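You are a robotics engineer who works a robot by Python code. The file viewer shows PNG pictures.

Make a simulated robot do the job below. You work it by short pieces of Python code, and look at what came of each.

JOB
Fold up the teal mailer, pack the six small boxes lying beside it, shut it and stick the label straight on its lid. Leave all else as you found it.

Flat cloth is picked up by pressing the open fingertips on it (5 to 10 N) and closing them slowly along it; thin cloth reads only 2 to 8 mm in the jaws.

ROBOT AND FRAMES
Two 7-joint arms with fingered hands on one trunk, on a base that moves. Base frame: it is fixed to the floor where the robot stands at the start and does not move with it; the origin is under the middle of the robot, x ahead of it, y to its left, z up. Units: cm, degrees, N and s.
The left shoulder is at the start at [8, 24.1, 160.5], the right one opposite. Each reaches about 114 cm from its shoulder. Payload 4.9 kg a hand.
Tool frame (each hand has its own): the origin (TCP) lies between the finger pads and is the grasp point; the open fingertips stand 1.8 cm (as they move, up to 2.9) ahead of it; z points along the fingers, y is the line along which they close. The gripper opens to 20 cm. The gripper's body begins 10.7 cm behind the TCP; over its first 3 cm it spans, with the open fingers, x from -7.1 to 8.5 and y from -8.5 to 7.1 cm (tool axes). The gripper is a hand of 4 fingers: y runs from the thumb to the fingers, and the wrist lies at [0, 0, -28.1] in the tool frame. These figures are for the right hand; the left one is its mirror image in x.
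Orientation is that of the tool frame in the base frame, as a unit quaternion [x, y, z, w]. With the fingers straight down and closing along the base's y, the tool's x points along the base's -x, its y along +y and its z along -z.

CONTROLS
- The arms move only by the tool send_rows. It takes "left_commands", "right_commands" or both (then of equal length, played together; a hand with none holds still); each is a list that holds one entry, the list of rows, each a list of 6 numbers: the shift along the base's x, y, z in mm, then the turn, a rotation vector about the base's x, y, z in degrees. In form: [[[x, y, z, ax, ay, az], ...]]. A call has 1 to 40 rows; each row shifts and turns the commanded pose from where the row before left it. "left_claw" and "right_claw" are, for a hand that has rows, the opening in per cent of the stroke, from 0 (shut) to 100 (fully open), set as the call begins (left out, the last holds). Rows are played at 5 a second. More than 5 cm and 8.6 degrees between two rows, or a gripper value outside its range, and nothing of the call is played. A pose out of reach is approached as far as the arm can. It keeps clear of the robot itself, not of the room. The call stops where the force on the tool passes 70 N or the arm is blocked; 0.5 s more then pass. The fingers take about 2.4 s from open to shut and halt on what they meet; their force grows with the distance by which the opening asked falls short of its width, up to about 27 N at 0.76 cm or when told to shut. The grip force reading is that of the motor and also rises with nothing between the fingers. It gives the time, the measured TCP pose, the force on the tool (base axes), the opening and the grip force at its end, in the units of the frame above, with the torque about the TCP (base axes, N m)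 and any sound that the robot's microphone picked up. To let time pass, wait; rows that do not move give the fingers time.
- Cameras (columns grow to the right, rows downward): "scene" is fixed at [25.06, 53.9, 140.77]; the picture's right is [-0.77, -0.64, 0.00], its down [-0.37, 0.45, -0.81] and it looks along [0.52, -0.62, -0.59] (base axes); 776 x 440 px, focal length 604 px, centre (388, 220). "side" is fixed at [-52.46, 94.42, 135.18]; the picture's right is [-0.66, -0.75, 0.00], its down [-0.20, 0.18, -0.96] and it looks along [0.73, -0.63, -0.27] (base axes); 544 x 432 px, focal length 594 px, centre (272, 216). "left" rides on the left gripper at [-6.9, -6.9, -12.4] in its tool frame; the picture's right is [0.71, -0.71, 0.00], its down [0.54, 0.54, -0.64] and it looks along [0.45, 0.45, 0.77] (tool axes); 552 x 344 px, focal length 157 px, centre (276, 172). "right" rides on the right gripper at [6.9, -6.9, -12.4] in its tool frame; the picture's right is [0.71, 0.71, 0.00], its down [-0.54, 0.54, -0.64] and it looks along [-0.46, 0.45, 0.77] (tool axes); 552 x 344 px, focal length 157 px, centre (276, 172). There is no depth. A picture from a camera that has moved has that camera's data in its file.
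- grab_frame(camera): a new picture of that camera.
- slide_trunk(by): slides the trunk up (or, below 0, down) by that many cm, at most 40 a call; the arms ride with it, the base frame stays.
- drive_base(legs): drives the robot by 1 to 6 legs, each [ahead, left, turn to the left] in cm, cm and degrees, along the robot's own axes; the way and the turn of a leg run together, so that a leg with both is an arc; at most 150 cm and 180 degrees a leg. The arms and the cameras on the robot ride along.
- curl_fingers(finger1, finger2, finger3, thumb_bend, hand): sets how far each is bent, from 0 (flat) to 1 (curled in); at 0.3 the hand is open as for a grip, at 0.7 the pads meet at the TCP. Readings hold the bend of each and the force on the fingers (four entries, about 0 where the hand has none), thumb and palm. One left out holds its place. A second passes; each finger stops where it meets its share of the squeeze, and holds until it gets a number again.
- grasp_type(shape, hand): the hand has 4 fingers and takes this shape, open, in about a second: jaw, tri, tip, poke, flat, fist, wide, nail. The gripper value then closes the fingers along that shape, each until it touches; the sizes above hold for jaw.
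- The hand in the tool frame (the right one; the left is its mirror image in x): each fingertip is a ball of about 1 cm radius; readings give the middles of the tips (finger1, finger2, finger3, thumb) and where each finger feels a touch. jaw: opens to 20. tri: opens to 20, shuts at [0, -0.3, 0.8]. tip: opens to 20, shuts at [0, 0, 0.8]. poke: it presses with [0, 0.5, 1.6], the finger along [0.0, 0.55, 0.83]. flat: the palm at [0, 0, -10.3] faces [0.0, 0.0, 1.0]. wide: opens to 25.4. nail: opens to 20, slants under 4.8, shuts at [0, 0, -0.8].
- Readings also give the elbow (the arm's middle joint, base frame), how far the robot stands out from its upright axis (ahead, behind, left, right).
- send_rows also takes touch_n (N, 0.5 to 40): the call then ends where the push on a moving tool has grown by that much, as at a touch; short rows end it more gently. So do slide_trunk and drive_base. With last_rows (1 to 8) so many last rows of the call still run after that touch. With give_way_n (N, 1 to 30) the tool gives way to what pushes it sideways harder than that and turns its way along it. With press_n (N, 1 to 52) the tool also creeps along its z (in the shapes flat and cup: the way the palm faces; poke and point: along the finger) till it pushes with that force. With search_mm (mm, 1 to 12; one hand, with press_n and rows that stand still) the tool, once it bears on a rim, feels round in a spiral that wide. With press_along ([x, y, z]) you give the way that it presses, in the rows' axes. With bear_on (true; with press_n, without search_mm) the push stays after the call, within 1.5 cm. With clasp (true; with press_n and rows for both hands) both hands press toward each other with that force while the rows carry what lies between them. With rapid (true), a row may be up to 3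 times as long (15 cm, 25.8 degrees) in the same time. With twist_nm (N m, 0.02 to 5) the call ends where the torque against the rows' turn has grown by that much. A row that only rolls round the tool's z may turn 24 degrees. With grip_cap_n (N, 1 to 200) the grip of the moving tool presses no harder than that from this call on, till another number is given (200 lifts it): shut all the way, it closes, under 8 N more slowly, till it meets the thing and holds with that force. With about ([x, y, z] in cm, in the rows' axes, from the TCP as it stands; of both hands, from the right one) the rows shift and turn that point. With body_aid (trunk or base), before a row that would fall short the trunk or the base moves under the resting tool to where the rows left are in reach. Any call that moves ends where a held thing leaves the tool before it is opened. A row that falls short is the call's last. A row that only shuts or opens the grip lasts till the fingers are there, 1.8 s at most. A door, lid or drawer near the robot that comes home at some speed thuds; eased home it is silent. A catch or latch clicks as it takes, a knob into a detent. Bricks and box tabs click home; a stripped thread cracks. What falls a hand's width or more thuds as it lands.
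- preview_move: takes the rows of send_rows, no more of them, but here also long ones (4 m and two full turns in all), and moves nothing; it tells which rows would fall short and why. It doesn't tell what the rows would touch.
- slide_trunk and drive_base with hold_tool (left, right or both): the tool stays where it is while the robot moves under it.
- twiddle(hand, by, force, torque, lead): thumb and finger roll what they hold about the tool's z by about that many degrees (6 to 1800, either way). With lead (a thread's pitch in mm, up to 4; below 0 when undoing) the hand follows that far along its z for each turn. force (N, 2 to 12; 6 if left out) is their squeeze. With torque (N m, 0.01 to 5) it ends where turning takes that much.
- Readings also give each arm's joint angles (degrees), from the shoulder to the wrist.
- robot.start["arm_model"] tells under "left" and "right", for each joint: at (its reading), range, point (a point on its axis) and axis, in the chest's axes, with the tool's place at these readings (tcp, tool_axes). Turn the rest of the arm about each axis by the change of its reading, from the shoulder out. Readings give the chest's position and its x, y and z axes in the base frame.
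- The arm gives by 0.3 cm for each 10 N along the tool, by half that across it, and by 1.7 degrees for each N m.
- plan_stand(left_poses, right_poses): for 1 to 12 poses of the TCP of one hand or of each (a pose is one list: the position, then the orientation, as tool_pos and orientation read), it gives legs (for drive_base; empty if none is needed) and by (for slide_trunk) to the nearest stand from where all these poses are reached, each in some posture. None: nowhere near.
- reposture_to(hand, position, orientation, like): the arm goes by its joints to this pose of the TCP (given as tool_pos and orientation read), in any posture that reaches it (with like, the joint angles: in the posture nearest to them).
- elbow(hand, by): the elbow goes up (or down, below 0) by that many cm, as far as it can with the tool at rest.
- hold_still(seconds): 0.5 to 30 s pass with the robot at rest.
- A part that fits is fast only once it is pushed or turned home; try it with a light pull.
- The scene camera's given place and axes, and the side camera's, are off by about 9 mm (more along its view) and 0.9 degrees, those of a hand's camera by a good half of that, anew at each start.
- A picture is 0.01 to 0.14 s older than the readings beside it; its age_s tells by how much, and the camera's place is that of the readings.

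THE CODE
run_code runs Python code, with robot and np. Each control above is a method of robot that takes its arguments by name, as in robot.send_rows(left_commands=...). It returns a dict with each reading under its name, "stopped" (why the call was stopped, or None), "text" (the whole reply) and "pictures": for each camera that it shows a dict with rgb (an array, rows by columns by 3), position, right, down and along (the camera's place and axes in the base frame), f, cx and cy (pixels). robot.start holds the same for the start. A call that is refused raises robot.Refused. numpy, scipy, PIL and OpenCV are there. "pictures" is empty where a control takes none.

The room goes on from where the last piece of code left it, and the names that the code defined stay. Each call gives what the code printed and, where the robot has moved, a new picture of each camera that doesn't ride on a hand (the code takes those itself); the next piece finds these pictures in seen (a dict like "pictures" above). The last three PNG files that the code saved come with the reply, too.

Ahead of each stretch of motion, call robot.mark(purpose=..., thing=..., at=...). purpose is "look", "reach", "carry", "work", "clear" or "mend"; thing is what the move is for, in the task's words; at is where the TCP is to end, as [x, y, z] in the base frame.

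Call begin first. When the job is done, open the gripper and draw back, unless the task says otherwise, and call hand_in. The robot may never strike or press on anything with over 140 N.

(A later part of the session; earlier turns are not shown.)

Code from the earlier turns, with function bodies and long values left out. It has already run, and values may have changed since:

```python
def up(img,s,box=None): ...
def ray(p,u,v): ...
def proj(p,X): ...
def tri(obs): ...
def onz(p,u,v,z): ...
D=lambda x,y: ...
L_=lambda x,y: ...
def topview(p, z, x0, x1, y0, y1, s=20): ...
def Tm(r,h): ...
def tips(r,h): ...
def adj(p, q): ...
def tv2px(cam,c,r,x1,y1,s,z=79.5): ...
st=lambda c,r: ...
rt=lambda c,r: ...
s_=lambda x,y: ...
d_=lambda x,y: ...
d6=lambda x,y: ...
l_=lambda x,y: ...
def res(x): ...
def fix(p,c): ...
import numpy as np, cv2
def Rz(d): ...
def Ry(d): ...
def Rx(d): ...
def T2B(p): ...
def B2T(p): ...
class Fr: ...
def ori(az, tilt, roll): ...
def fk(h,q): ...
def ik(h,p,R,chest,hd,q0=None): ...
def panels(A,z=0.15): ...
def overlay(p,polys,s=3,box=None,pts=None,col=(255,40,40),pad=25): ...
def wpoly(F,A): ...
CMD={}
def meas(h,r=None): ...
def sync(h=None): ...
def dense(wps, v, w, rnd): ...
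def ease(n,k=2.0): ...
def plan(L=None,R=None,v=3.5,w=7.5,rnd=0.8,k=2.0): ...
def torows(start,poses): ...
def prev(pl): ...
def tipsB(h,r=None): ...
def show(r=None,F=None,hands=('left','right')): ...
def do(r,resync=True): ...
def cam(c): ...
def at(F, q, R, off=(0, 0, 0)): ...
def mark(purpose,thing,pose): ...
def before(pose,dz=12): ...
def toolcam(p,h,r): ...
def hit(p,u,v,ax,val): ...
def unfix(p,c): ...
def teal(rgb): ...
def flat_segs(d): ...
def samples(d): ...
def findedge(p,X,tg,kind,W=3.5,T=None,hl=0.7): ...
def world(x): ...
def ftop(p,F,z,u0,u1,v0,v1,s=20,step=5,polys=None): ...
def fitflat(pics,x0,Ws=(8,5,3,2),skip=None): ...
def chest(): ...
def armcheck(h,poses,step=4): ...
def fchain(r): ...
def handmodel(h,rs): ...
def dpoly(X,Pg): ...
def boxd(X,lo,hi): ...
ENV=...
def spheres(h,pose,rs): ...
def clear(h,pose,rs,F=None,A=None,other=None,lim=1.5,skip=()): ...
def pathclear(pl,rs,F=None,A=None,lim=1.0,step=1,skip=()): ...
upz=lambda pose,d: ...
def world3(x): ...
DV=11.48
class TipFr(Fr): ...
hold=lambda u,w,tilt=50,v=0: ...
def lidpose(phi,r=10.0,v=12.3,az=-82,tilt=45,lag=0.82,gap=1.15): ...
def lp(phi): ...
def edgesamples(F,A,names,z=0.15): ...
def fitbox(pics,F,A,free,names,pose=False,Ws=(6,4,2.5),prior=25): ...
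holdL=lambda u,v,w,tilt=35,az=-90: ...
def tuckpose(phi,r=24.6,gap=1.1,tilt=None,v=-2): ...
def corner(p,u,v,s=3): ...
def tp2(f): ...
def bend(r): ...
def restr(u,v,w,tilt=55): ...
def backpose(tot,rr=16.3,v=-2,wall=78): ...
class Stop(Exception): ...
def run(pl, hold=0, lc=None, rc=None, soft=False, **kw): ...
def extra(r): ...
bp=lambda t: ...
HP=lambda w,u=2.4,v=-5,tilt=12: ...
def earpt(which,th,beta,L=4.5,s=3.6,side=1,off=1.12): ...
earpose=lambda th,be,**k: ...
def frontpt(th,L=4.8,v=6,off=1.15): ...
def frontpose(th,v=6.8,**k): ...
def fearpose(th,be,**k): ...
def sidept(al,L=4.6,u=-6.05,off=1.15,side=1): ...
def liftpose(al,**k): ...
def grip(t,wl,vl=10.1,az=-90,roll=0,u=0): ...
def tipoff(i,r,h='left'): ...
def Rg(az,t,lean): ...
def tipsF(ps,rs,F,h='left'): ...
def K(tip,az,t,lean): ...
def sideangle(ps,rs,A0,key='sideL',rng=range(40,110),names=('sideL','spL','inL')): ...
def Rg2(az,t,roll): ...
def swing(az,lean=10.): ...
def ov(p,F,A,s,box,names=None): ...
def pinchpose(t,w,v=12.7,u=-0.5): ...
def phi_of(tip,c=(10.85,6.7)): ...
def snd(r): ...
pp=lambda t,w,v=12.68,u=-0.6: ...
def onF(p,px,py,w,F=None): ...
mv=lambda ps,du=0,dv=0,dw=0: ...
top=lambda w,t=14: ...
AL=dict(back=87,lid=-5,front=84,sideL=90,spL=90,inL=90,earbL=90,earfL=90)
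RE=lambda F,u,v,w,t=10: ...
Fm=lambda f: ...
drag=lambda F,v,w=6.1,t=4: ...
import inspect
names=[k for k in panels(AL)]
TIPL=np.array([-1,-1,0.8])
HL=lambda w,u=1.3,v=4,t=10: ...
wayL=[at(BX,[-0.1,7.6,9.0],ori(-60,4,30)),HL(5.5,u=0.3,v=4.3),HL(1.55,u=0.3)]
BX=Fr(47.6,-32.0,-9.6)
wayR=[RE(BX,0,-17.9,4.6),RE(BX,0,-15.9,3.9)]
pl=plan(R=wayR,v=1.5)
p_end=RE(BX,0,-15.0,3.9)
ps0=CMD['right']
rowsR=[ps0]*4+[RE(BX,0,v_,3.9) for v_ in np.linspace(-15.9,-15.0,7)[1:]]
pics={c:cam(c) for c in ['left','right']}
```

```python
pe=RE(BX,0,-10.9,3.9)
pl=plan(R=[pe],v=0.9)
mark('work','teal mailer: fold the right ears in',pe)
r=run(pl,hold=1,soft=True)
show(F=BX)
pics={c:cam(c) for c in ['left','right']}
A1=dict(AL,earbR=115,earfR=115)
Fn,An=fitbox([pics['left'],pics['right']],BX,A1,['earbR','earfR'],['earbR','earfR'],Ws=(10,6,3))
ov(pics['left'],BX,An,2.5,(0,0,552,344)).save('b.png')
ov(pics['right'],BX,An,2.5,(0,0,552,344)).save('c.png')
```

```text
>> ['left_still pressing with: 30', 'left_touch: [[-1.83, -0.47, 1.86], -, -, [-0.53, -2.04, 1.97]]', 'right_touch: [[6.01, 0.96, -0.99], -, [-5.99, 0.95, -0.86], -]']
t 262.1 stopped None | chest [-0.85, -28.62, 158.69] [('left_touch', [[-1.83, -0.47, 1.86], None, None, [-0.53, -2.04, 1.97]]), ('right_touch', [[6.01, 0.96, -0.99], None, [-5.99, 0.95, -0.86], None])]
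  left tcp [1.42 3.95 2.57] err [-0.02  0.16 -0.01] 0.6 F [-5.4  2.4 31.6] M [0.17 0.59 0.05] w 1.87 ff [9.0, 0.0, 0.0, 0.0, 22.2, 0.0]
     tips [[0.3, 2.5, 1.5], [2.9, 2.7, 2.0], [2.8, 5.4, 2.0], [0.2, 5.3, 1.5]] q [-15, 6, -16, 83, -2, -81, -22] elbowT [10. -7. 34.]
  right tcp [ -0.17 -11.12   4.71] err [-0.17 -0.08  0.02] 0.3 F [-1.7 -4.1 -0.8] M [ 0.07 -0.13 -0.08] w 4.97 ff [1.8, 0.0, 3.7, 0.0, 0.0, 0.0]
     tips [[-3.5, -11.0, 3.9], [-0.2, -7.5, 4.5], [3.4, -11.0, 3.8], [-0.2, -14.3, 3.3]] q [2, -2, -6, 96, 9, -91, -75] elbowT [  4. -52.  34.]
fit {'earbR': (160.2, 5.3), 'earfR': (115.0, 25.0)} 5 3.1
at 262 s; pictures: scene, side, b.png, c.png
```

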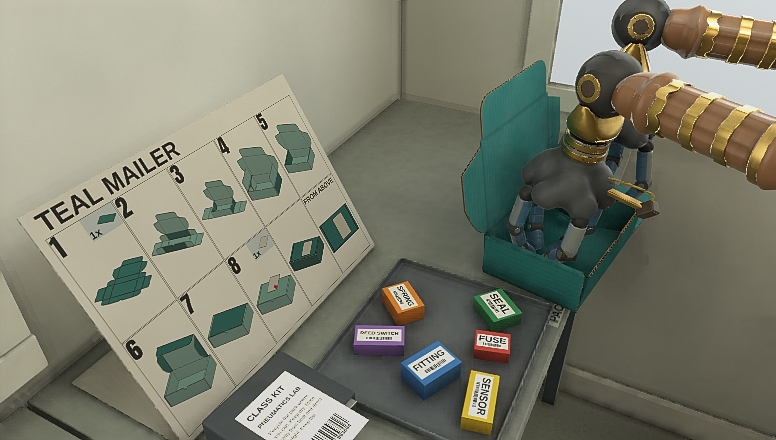

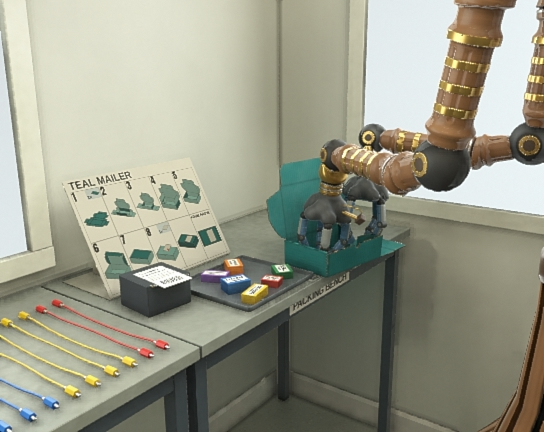

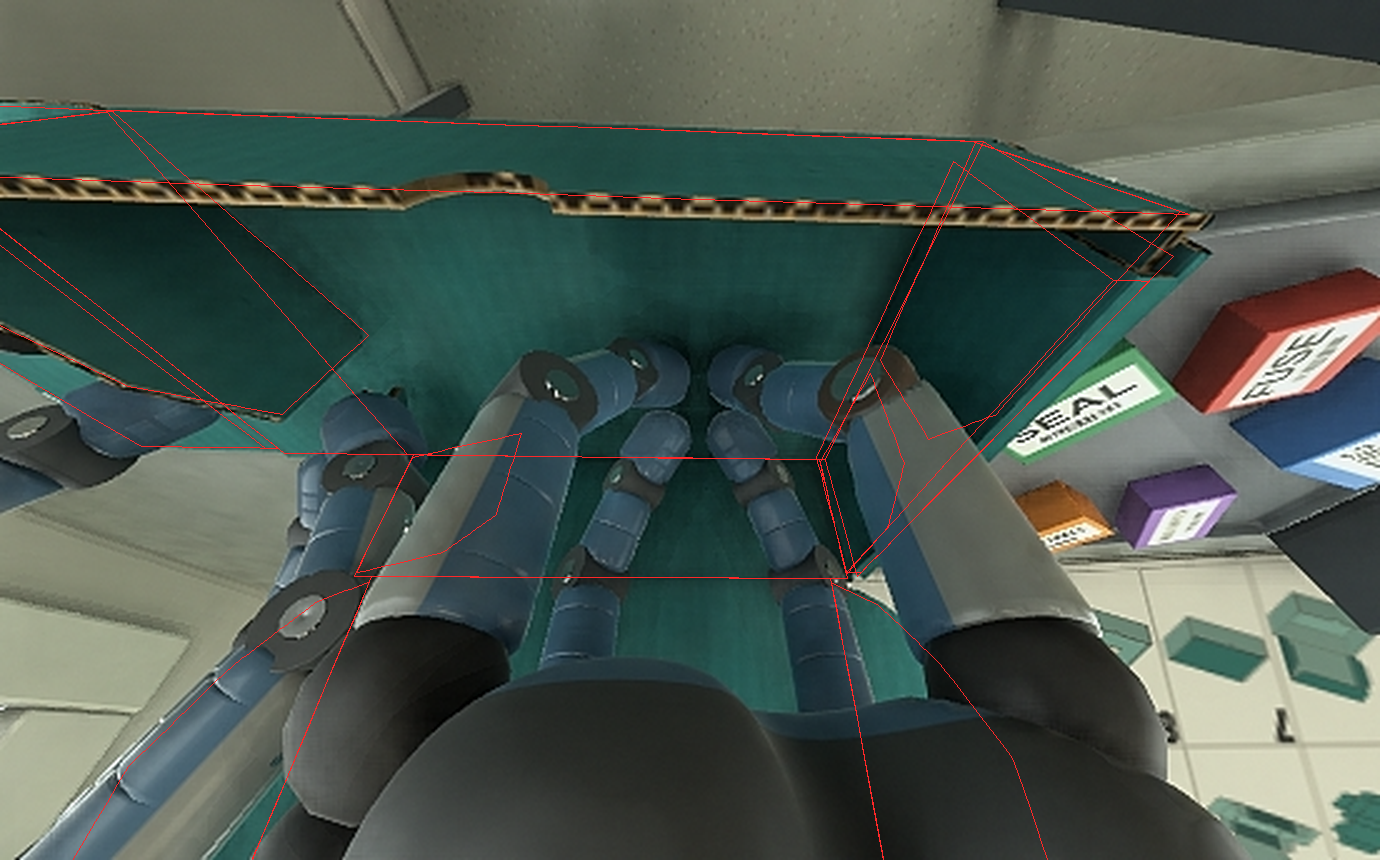

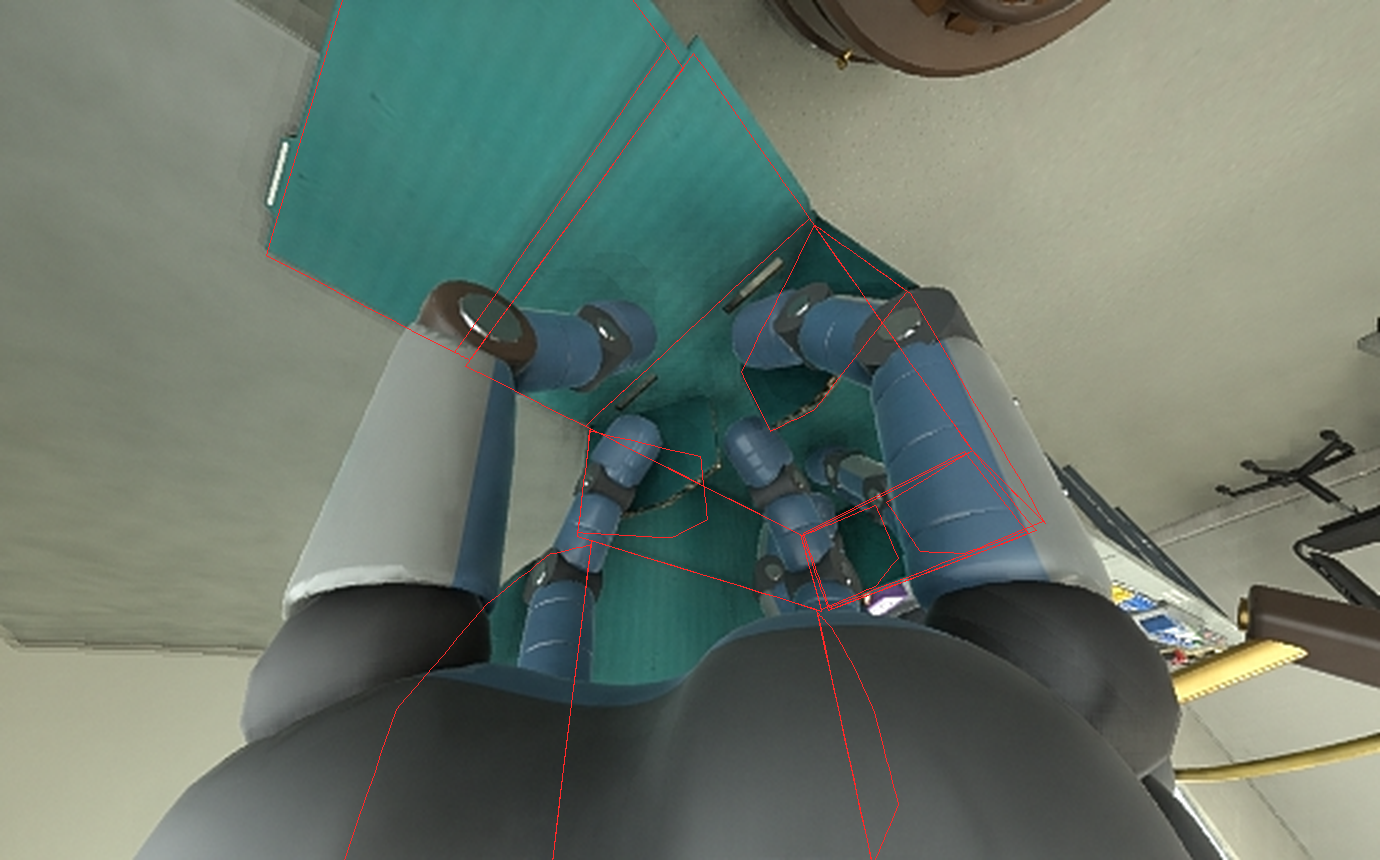

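```python
vs=[-10.6,-10.3,-10.3,-10.5,-10.8,-11.1,-11.4,-11.8,-12.2,-12.6,-13.0,-13.4,-13.8,-14.2,-14.5]
rowsR=[RE(BX,0,v_,3.9) for v_ in vs]
mark('work','teal mailer: set the right ear creases',rowsR[-1])
r=run({'right':rowsR},soft=True)
show(F=BX)
pics={c:cam(c) for c in ['left','right']}
A1=dict(AL,earbR=72,earfR=72)
Fn,An=fitbox([pics['left'],pics['right']],BX,A1,['earbR','earfR'],['earbR','earfR'],Ws=(10,6,3))
ov(pics['left'],BX,A1,2.5,(0,0,552,344)).save('b.png')
ov(pics['right'],BX,A1,2.5,(0,0,552,344)).save('c.png')
```

```text
>> ['left_still pressing with: 30', 'left_touch: [[-1.84, -0.52, 1.88], -, -, [-0.58, -2.06, 1.96]]']
t 265.6 stopped None | chest [-0.75, -28.77, 158.67] [('left_touch', [[-1.84, -0.52, 1.88], None, None, [-0.58, -2.06, 1.96]])]
  left tcp [1.56 3.83 2.49] err [ 0.12  0.05 -0.09] 0.3 F [-3.8 -0.7 29.9] M [0.02 0.5  0.04] w 2.08 ff [14.7, 0.1, 0.1, 0.0, 15.6, 0.1]
     tips [[0.3, 2.4, 1.5], [3.1, 2.6, 2.0], [3.0, 5.3, 2.0], [0.3, 5.2, 1.5]] q [-14, 6, -16, 84, -2, -80, -22] elbowT [ 9. -7. 35.]
  right tcp [  0.03 -14.83   4.75] err [ 0.03 -0.19  0.06] 0.3 F [-0.3  1.1  0.2] M [-0.03  0.04  0.  ] w 4.92 ff [0.0, 0.1, 0.0, 0.1, 0.1, 0.0]
     tips [[-3.5, -14.7, 3.9], [0.0, -11.2, 4.6], [3.6, -14.7, 3.9], [0.0, -18.1, 3.4]] q [4, -3, -4, 97, 9, -92, -79] elbowT [  3. -52.  34.]
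fit {'earbR': (81.1, 10.3), 'earfR': (72.0, 25.0)} 3 0.36
at 266 s; pictures: scene, side, b.png, c.png
```

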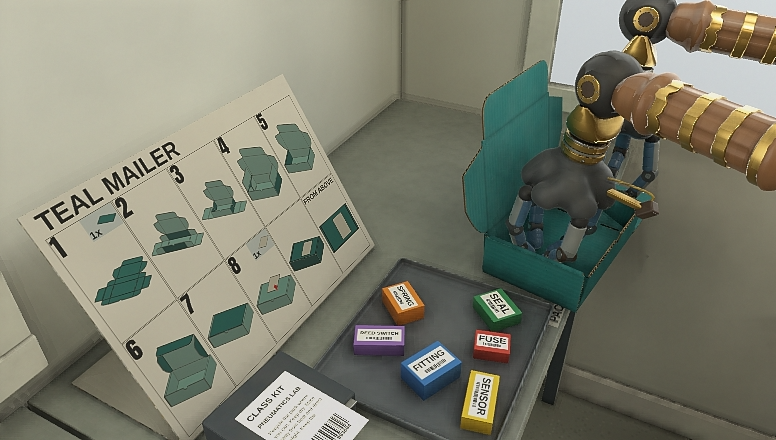

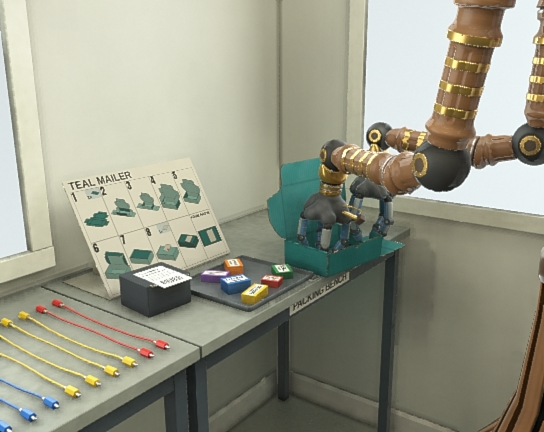

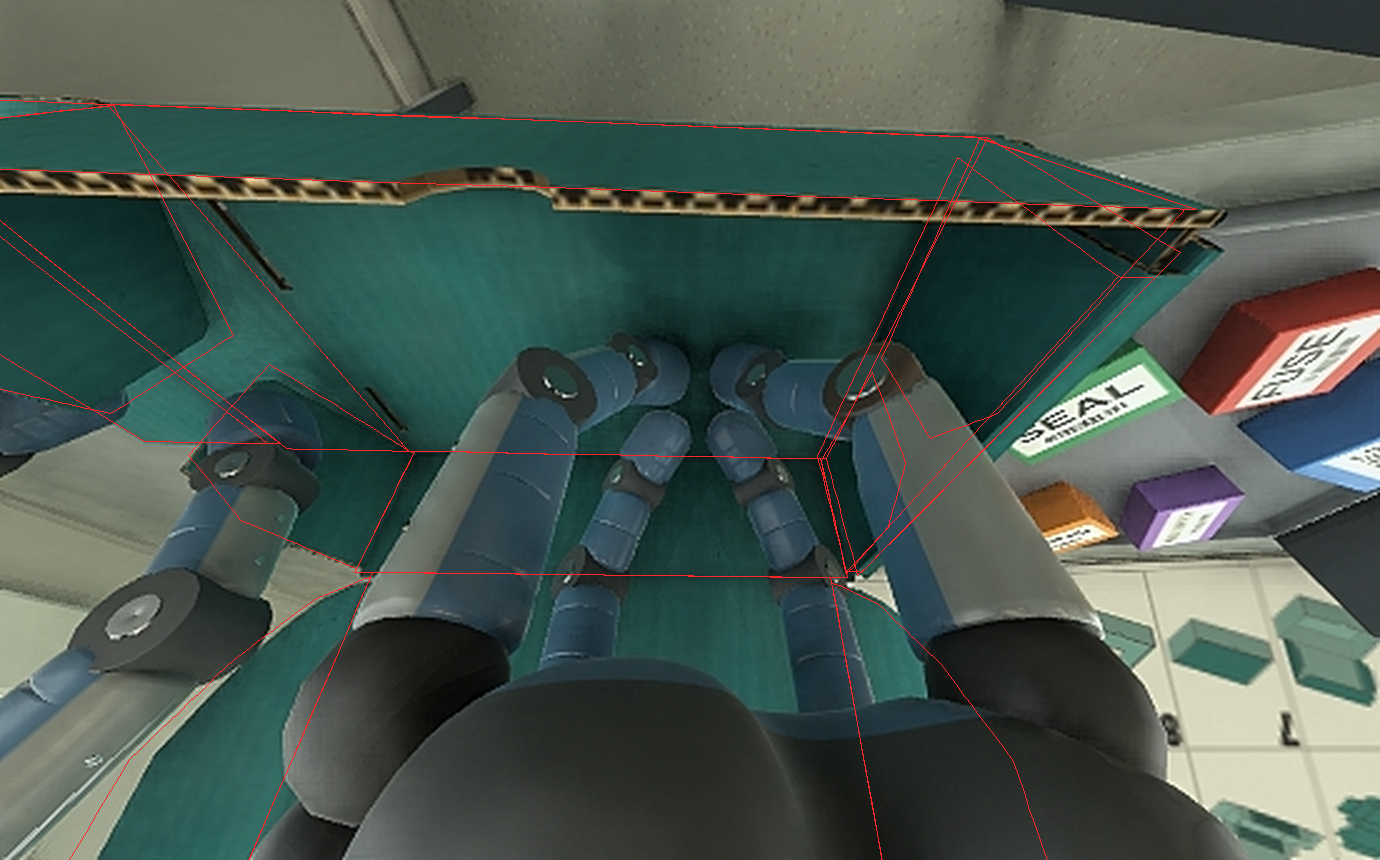

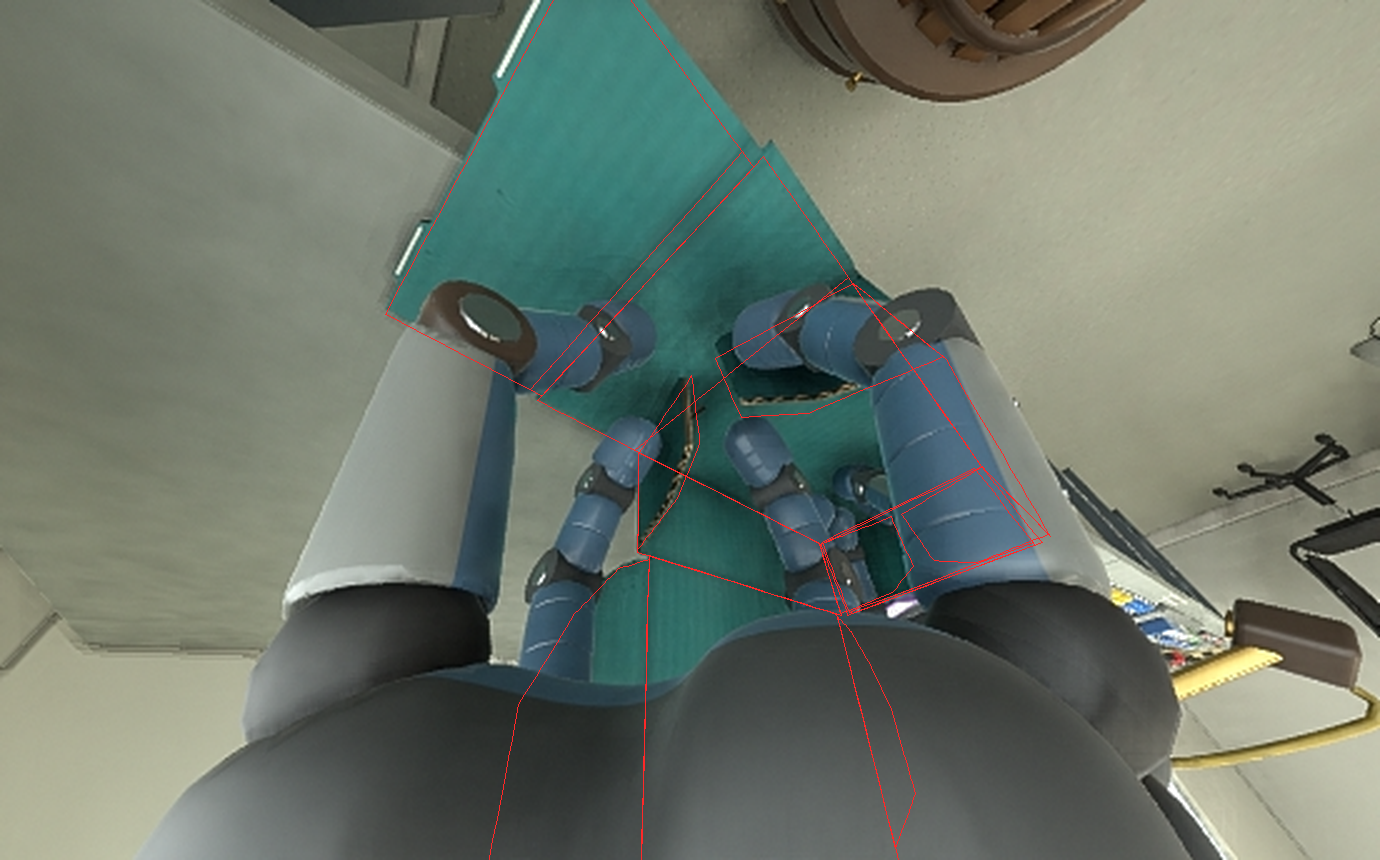

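```python
print(np.round(panels(dict(AL,earfR=65))['earfR'],2)); print(np.round(panels(dict(AL,earbR=69))['earbR'],2))
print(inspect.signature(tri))
up(pics['left']['rgb'],7,(30,70,150,200)).save('a.png')
up(pics['right']['rgb'],8,(245,110,360,230)).save('b.png')
def tri2(obs):
    Am=np.zeros((3,3)); b=np.zeros(3); rs=[]
    for p,x,y in obs:
        d=p['along']*p['f']+p['right']*(x-p['cx'])+p['down']*(y-p['cy']); d=d/np.linalg.norm(d); M=np.eye(3)-np.outer(d,d); Am+=M; b+=M@p['position']; rs.append((M,p['position']))
    X=np.linalg.solve(Am,b); return X,[round(float(np.linalg.norm(M@(X-c))),2) for M,c in rs]
X,e=tri2([(pics['left'],207/2.5-.5,330/2.5-.5),(pics['right'],715/2.5-.5,338/2.5-.5)]); print(BX.inv(X).round(2),e)
```

```text
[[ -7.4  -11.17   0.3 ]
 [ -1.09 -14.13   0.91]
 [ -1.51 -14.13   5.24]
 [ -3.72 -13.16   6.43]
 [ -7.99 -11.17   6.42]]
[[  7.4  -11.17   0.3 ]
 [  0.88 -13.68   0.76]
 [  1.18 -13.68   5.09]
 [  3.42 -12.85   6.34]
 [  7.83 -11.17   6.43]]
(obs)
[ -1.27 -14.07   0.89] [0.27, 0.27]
at 266 s; pictures: a.png, b.png
```

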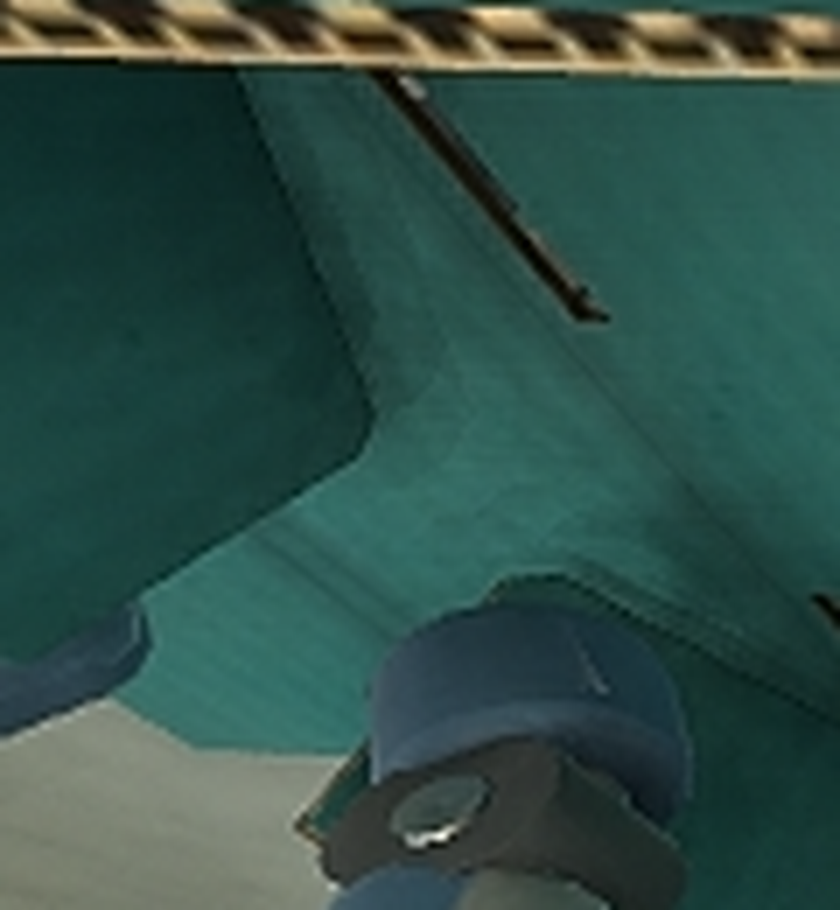

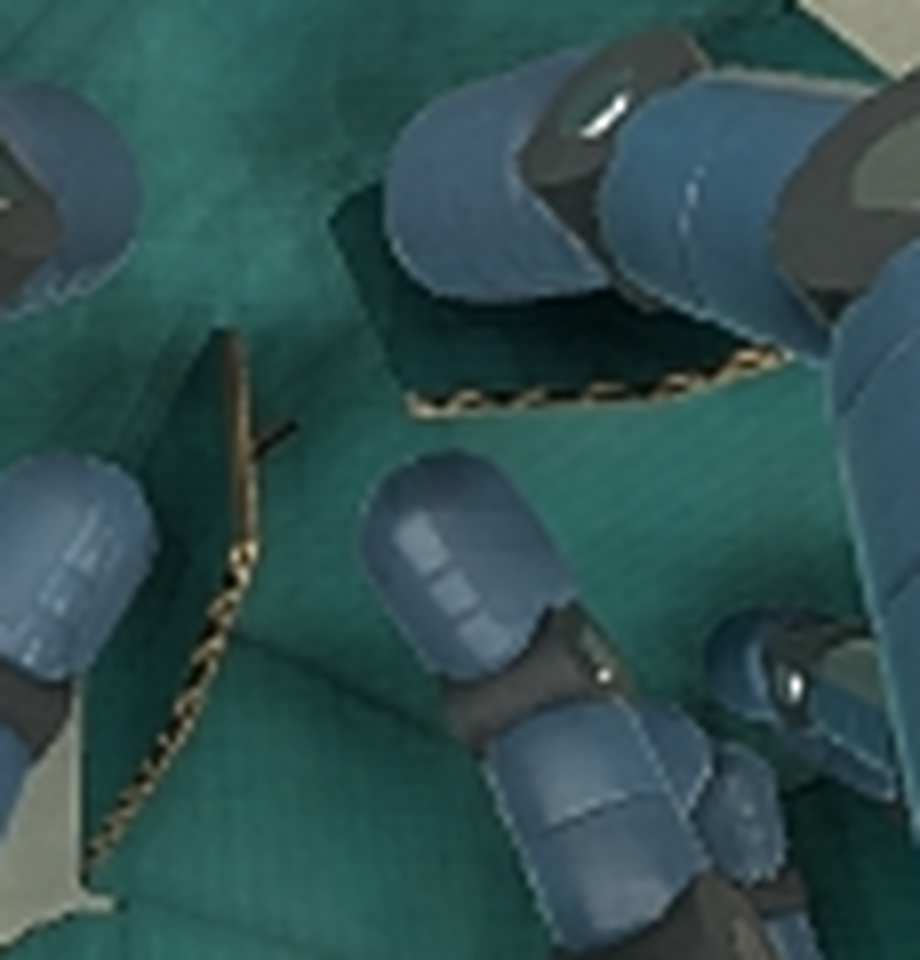

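```python
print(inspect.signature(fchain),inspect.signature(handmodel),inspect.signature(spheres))
for r_ in (11,10,9,7,5,3.5,2,1):
    print(r_,np.round(np.array(fchain(r_)),2).tolist())
hm=handmodel([3.5,3.5,3.5,11],'right') if 'rs' in str(inspect.signature(handmodel)).split(',')[0] else handmodel('right',[3.5,3.5,3.5,11])
print(type(hm)); 
try:
    for k in (hm.items() if isinstance(hm,dict) else hm): print(k)
except Exception as e: print(e)
print(ENV); print(np.round(panels(AL)['inR'],2),np.round(panels(AL)['sideR'],2))
```

```text
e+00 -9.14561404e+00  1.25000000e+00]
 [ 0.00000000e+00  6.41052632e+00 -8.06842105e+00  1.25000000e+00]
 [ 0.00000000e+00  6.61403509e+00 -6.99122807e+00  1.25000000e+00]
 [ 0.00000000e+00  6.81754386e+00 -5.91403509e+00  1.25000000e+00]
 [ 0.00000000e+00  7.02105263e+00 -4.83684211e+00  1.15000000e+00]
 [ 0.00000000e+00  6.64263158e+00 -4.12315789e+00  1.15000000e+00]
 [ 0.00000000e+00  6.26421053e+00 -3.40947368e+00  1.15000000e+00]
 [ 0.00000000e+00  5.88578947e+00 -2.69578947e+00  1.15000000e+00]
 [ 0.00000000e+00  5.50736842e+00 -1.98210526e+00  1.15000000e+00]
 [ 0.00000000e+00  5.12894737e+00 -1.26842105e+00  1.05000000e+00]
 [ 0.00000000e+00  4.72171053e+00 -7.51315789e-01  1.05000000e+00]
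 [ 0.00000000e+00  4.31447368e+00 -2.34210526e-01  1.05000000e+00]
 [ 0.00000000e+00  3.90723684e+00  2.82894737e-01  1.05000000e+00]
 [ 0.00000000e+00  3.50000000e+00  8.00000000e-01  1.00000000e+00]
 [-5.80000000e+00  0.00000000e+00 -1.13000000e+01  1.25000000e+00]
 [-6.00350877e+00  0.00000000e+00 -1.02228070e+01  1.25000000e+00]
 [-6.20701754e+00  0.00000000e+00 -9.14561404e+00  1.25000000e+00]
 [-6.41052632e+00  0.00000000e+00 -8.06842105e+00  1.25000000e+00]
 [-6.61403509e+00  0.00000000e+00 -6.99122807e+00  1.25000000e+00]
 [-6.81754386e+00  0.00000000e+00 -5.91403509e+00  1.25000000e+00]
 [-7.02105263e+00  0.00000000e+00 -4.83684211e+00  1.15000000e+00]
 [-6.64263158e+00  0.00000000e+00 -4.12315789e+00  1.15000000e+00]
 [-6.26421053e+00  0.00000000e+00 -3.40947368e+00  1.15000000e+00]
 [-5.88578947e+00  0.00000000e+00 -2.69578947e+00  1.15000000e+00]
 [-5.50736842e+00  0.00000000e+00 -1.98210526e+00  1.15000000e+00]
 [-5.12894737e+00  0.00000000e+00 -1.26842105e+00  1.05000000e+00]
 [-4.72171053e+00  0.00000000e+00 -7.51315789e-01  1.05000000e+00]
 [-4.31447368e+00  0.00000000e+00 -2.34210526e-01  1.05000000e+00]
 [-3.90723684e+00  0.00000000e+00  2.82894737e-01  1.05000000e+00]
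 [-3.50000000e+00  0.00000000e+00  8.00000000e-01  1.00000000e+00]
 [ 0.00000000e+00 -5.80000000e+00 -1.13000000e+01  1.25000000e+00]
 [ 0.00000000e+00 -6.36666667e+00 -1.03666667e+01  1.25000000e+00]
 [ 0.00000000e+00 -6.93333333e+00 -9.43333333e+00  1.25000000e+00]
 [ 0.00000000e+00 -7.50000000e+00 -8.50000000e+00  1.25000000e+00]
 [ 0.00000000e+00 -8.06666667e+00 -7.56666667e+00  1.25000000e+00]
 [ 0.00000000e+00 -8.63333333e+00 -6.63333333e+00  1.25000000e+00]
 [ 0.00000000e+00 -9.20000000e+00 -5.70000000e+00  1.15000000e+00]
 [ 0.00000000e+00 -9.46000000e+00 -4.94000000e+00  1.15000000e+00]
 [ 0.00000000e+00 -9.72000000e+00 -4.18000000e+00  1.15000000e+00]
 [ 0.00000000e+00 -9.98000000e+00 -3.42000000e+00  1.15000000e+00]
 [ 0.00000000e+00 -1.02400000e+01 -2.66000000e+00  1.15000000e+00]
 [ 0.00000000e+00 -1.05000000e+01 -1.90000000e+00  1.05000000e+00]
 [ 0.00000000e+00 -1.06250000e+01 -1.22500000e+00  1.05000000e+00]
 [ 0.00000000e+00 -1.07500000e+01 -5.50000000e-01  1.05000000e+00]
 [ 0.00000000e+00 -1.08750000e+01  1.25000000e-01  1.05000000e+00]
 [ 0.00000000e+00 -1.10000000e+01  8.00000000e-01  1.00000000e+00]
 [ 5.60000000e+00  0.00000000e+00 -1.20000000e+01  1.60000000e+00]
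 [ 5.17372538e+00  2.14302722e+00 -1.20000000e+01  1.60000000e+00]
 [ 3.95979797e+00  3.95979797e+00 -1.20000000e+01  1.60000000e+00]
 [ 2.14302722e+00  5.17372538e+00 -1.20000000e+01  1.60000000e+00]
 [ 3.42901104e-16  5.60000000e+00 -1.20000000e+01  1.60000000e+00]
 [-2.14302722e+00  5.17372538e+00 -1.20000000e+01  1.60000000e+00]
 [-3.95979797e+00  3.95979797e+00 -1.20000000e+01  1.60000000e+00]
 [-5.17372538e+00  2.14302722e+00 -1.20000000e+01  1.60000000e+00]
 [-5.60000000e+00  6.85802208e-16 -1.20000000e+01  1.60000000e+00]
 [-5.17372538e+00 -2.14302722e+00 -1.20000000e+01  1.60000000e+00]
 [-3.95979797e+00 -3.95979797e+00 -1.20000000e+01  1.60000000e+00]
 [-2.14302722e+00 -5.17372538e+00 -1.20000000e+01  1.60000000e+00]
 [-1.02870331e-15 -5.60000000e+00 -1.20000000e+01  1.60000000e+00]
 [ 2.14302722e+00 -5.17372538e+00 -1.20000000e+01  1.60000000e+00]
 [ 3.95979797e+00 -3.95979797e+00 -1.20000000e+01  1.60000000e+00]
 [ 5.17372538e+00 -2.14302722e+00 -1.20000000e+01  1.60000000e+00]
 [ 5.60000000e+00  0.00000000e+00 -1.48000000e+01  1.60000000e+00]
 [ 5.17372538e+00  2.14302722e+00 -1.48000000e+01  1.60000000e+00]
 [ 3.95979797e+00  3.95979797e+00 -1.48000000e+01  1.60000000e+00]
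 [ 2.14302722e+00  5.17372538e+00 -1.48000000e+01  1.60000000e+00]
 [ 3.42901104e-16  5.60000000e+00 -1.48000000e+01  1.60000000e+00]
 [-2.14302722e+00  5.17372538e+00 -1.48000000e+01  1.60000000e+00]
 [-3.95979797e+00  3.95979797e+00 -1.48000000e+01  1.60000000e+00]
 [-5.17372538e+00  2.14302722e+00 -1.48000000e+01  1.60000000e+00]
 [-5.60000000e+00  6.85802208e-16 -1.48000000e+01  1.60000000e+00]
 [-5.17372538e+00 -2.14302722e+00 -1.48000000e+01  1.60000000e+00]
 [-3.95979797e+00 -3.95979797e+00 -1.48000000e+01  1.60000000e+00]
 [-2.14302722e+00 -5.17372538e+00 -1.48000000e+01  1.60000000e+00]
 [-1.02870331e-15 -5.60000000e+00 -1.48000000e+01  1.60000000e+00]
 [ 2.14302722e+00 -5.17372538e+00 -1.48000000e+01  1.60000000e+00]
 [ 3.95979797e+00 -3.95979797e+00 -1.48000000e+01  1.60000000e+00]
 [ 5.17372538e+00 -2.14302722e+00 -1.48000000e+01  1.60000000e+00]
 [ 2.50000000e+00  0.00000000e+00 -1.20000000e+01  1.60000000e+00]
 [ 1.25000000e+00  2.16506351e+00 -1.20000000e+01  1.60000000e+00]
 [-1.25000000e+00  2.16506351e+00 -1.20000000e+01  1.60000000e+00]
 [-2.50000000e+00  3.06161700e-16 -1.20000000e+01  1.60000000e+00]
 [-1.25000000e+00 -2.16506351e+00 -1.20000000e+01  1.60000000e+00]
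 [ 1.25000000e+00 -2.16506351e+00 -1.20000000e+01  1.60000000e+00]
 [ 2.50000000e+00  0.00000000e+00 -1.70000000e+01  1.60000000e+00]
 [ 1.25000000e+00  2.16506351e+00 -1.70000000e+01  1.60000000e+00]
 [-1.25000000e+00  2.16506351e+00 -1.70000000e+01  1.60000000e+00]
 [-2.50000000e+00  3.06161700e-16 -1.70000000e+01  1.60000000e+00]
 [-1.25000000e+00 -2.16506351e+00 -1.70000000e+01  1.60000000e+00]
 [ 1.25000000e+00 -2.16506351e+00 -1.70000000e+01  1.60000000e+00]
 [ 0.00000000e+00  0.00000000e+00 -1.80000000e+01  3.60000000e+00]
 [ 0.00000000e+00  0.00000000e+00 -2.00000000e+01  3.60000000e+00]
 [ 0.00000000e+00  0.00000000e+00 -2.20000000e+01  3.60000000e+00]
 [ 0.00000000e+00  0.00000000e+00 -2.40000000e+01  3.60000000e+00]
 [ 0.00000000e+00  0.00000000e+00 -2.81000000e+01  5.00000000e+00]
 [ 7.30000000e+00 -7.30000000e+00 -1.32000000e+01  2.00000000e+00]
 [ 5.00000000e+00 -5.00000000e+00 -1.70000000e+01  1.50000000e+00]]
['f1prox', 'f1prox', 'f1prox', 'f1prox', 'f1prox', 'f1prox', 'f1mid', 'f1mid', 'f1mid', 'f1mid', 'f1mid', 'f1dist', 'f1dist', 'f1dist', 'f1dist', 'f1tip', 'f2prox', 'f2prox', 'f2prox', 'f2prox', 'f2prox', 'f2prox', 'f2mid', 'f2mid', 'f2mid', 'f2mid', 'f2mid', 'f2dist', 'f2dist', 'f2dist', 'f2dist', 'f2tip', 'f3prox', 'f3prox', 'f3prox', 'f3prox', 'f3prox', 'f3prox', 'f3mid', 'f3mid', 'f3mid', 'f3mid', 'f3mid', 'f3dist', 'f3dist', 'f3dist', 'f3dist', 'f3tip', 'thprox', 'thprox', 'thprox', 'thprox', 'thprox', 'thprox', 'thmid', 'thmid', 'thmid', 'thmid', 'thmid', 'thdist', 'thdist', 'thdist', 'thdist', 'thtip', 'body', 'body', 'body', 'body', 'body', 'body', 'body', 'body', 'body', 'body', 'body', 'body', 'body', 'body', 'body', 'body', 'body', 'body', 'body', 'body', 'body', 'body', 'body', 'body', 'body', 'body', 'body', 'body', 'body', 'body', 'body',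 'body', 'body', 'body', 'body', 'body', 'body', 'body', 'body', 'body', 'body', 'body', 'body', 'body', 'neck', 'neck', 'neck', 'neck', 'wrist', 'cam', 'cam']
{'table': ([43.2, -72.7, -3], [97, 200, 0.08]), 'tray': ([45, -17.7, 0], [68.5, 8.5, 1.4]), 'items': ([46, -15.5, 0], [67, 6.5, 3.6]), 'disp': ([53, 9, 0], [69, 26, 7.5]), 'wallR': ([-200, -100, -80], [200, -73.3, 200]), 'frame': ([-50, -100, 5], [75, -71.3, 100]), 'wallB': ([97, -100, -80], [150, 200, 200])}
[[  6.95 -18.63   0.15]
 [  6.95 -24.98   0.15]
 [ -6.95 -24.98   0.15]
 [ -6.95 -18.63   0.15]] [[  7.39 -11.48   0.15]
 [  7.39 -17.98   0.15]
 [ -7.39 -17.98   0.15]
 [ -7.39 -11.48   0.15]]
at 266 s; pictures: none, as the robot has not moved
```

```python
pr=pics['right']
for px,py in ((465,160),(300,55),(380,107)):
    print('bench edge',np.round(onF(pr,px/2.5-.5,py/2.5-.5,0.0,BX),2))
for px,py in ((385,315),(470,148),(440,203)):
    print('panel edge',np.round(onF(pr,px/2.5-.5,py/2.5-.5,0.2,BX),2))
RTH_=10.6; rsH=[1.6,7.0,5.6,RTH_]; UT=-2.1
def thtip(al,R=12.5,T=-1.6,u=UT):
    a=np.radians(al); return np.array([u,-DV-R*np.cos(a)+T*np.sin(a),0.12+R*np.sin(a)+T*np.cos(a)])
THP=lambda q,t,r=None: at(BX,q,ori(90,t,90),np.array([0,-(r or RTH_),0.8]))
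AR=dict(AL,earbR=69,earfR=65,lid=-12)
entry=[THP([UT+0.6,-26.9,1.6],22),THP([UT,-26.8,-1.5],33)]
pl=plan(R=entry,v=1.2,w=5)
for ps in [CMD['right']]+pl['right']:
    print(tipsF(ps,rsH,BX,'right').round(1).tolist(),clear('right',ps,rsH,BX,AR,other=(CMD['left'],[2]*4),lim=0.8))
print('lift')
for al,t in ((0,33),(7,27),(14,17),(21,8),(28,3),(35,5),(42,13),(50,25),(62,40),(75,50),(90,58)):
    ps=THP(thtip(al),t); A_=dict(AR,sideR=al,earbR=88,earfR=88)
    print(al,t,tipsF(ps,rsH,BX,'right').round(1).tolist(),clear('right',ps,rsH,BX,A_,other=(CMD['left'],[2]*4),lim=1.0))
armcheck('right',[THP(thtip(al),t) for al,t in ((0,33),(28,3),(62,40),(90,58))]+[THP([UT,-7.2,7.9],80)],1)
```

```text
bench edge [ -0.35 -25.05   0.  ]
bench edge [  0.27 -29.15   0.  ]
bench edge [ 2.000e-02 -2.734e+01  0.000e+00]
panel edge [  6.93 -24.98   0.2 ]
panel edge [ -0.84 -25.07   0.2 ]
panel edge [  1.35 -25.09   0.2 ]
[[-1.6, -14.5, 3.9], [-0.0, -7.6, 5.1], [5.6, -14.5, 3.9], [-0.0, -24.9, 2.1]] {'wingR': (-0.0, 'f3mid'), 'earfR': (-0.7, 'f1tip'), 'inR': (0.8, 'thtip')}
[[-1.8, -14.8, 4.1], [-0.2, -8.0, 5.5], [5.4, -14.8, 4.1], [-0.2, -25.2, 2.0]] {'wingR': (0.4, 'f3mid'), 'earfR': (-0.3, 'f1tip'), 'inR': (0.7, 'thtip')}
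[[-2.2, -15.5, 4.5], [-0.6, -8.7, 6.3], [5.0, -15.5, 4.5], [-0.6, -25.8, 1.9]] {'earfR': (0.5, 'f1tip'), 'inR': (0.8, 'thtip')}
[[-2.7, -16.3, 5.1], [-1.1, -9.7, 7.3], [4.5, -16.3, 5.1], [-1.1, -26.4, 1.7]] {}
[[-3.1, -17.0, 5.3], [-1.5, -10.6, 8.0], [4.1, -17.0, 5.3], [-1.5, -26.8, 1.2]] {}
[[-3.4, -17.5, 4.9], [-1.8, -11.3, 8.2], [3.8, -17.5, 4.9], [-1.8, -26.9, 0.1]] {}
[[-3.6, -17.8, 4.5], [-2.0, -11.8, 8.1], [3.6, -17.8, 4.5], [-2.0, -26.8, -1.0]] {}
[[-3.7, -17.9, 4.3], [-2.1, -12.0, 8.1], [3.5, -17.9, 4.3], [-2.1, -26.8, -1.5]] {}
lift
0 33 [[-3.7, -15.1, 4.3], [-2.1, -9.2, 8.1], [3.5, -15.1, 4.3], [-2.1, -24.0, -1.5]] {'table': (0.7, 'thdist'), 'inR': (-1.0, 'thdist')}
7 27 [[-3.7, -14.6, 4.9], [-2.1, -8.4, 8.0], [3.5, -14.6, 4.9], [-2.1, -24.1, 0.1]] {'table': (0.7, 'thtip'), 'inR': (-1.0, 'thdist')}
14 17 [[-3.7, -13.9, 4.7], [-2.1, -7.2, 6.7], [3.5, -13.9, 4.7], [-2.1, -24.0, 1.6]] {'inR': (-1.0, 'thdist')}
21 8 [[-3.7, -13.2, 4.6], [-2.1, -6.3, 5.6], [3.5, -13.2, 4.6], [-2.1, -23.7, 3.1]] {'earbR': (0.8, 'f3tip'), 'earfR': (0.8, 'f1tip'), 'inR': (-0.9, 'thdist'), 'otherhand': (1.8, 'f2mid')}
28 3 [[-3.7, -12.7, 5.1], [-2.1, -5.7, 5.5], [3.5, -12.7, 5.1], [-2.1, -23.3, 4.6]] {'earbR': (0.3, 'f3dist'), 'earfR': (0.3, 'f1dist'), 'inR': (-1.0, 'thdist'), 'otherhand': (0.8, 'f2prox')}
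35 5 [[-3.7, -12.1, 6.9], [-2.1, -5.1, 7.5], [3.5, -12.1, 6.9], [-2.1, -22.6, 6.0]] {'earbR': (-0.2, 'f3tip'), 'earfR': (-0.2, 'f1tip'), 'inR': (-1.1, 'thdist'), 'otherhand': (-0.3, 'f2mid')}
42 13 [[-3.7, -11.5, 9.7], [-2.1, -4.7, 11.3], [3.5, -11.5, 9.7], [-2.1, -21.8, 7.3]] {'inR': (-0.6, 'thdist'), 'otherhand': (-0.0, 'f2mid')}
50 25 [[-3.7, -11.1, 13.1], [-2.1, -4.8, 16.1], [3.5, -11.1, 13.1], [-2.1, -20.7, 8.7]] {'inR': (-0.0, 'thdist'), 'otherhand': (0.5, 'f2dist')}
62 40 [[-3.7, -10.6, 17.2], [-2.1, -5.3, 21.7], [3.5, -10.6, 17.2], [-2.1, -18.8, 10.4]] {'inR': (0.5, 'thtip')}
75 50 [[-3.7, -9.4, 19.9], [-2.1, -4.9, 25.3], [3.5, -9.4, 19.9], [-2.1, -16.3, 11.8]] {'inR': (0.5, 'thtip')}
90 58 [[-3.7, -7.5, 21.6], [-2.1, -3.8, 27.5], [3.5, -7.5, 21.6], [-2.1, -13.1, 12.6]] {'inR': (0.5, 'thtip'), 'otherhand': (2.0, 'f2tip')}
r [ 43. -47.   5.] [ 11.  -6.   3.  94.  33. -91. -95.] 0.0 elbow [  0. -52.  34.] wrist [ 40. -62.  29.]
r [ 43. -44.   6.] [  0.  -4.  -8. 100.   2. -95. -72.] 0.0 elbow [  2. -51.  34.] wrist [ 43. -46.  34.]
r [ 44. -43.  18.] [  11.   -6.    1.  109.   41. -102.  -83.] 0.0 elbow [  0. -52.  34.] wrist [ 41. -60.  39.]
r [ 44. -40.  22.] [  14.   -6.    2.  106.   59. -100.  -85.] 0.0 elbow [  0. -52.  34.] wrist [ 40. -63.  37.]
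r [ 45. -38.  18.] [  16.   -4.    3.   85.   79.  -97. -100.] 0.0 elbow [  2. -52.  34.] wrist [ 40. -65.  23.]
r [ 45. -38.  18.] [  16.   -4.    3.   85.   79.  -97. -100.] 0.0 elbow [  2. -52.  34.] wrist [ 40. -65.  23.]
at 266 s; pictures: none, as the robot has not moved
```

```python
rsH=[1.6,5.0,5.6,RTH_]
entry=[THP([UT+0.7,-26.6,2.2],22),THP([UT,-27.0,0.4],30),THP([UT,-26.5,-1.5],33)]
pl=plan(R=entry,v=1.3,w=5)
for ps in pl['right']:
    print(tipsF(ps,rsH,BX,'right').round(1).tolist(),clear('right',ps,rsH,BX,AR,other=(CMD['left'],[2]*4),lim=0.8))
mark('reach','teal mailer: edge of the right side panel',entry[-1])
r=do(robot.curl_fingers(hand='right',finger1=bend(1.6),finger2=bend(5.0),finger3=bend(5.6),thumb_bend=bend(RTH_)),resync=False)
show(F=BX,hands=('right',))
r=run(pl,soft=True)
show(F=BX)
pics={c:cam(c) for c in ['left','right']}
ov(pics['left'],BX,AR,2.5,(0,0,552,344)).save('b.png')
ov(pics['right'],BX,AR,2.5,(0,0,552,344)).save('c.png')
```

```text
[[-1.8, -14.8, 4.2], [-0.2, -9.9, 5.2], [5.4, -14.8, 4.2], [-0.2, -25.2, 2.1]] {'wingR': (0.3, 'f3mid'), 'earfR': (-0.4, 'f1tip'), 'inR': (0.8, 'thtip')}
[[-2.1, -15.3, 4.7], [-0.5, -10.5, 6.0], [5.1, -15.3, 4.7], [-0.5, -25.6, 2.1]] {'earfR': (0.3, 'f1tip')}
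[[-2.6, -16.1, 5.4], [-1.0, -11.3, 7.0], [4.6, -16.1, 5.4], [-1.0, -26.1, 2.1]] {}
[[-3.0, -16.7, 5.9], [-1.4, -12.1, 7.8], [4.2, -16.7, 5.9], [-1.4, -26.5, 1.9]] {}
[[-3.4, -17.3, 5.9], [-1.8, -12.8, 8.1], [3.8, -17.3, 5.9], [-1.8, -26.8, 1.2]] {}
[[-3.6, -17.6, 5.4], [-2.0, -13.3, 7.9], [3.6, -17.6, 5.4], [-2.0, -26.8, 0.1]] {'inR': (0.8, 'thtip')}
[[-3.7, -17.7, 4.7], [-2.1, -13.4, 7.4], [3.5, -17.7, 4.7], [-2.1, -26.7, -0.9]] {'earfR': (0.5, 'f2tip')}
[[-3.7, -17.6, 4.3], [-2.1, -13.4, 7.0], [3.5, -17.6, 4.3], [-2.1, -26.5, -1.5]] {'earfR': (0.2, 'f2tip')}
  >> ['left_mean force: [-3.66, -0.09, 30.01]', 'left_still pressing with: 30', 'left_touch: [[-1.86, -0.6, 1.9], -, -, [-0.61, -2.1, 1.91]]', 'right_mean force: [-0.23, -0.49, -0.39]', 'right_touch: [-, -, [-8.89, 0.94, -6.35], -]']
t 266.9 stopped None | chest [-0.77, -28.78, 158.67] [('left_touch', [[-1.86, -0.6, 1.9], None, None, [-0.61, -2.1, 1.91]]), ('right_touch', [None, None, [-8.89, 0.94, -6.35], None])]
  right tcp [ -0.08 -14.77   4.68] err [-0.08 -0.13 -0.01] 0.4 F [-2.7 -1.7 -1.4] M [ 0.16  0.08 -0.11] w 8.46 ff [0.1, 0.0, 2.6, 0.0, 0.0, 0.1]
     tips [[-1.9, -14.6, 3.8], [-0.1, -9.7, 4.7], [6.1, -14.7, 3.8], [-0.1, -24.3, 2.1]] q [4, -3, -4, 97, 9, -92, -79] elbowT [  3. -52.  34.]
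  >> ['left_still pressing with: 30', 'left_touch: [[-1.77, -0.46, 1.91], -, -, [-0.58, -1.91, 1.88]]']
t 269.2 stopped None | chest [-0.76, -28.78, 158.67] [('left_touch', [[-1.77, -0.46, 1.91], None, None, [-0.58, -1.91, 1.88]])]
  left tcp [1.53 3.87 2.45] err [ 0.09  0.09 -0.13] 0.6 F [-3.6  0.4 28.8] M [0.08 0.51 0.02] w 2.11 ff [12.0, 0.1, 0.1, 0.0, 16.7, 0.0]
     tips [[0.3, 2.4, 1.5], [3.1, 2.6, 1.9], [2.9, 5.3, 1.9], [0.3, 5.2, 1.5]] q [-15, 6, -16, 83, -2, -80, -22] elbowT [10. -7. 35.]
  right tcp [ -2.09 -18.18   5.06] err [ 0.01 -0.14  0.12] 0.2 F [-1.2 -0.3 -1.1] M [-0.01  0.01  0.01] w 9.93 ff [0.0, 0.0, 0.0, 0.1, 0.1, 0.0]
     tips [[-3.8, -17.8, 4.5], [-2.2, -13.6, 7.1], [3.7, -17.7, 4.3], [-2.1, -27.3, -1.7]] q [12, -6, 6, 94, 33, -93, -98] elbowT [  1. -52.  34.]
at 269 s; pictures: scene, side, b.png, c.png
```

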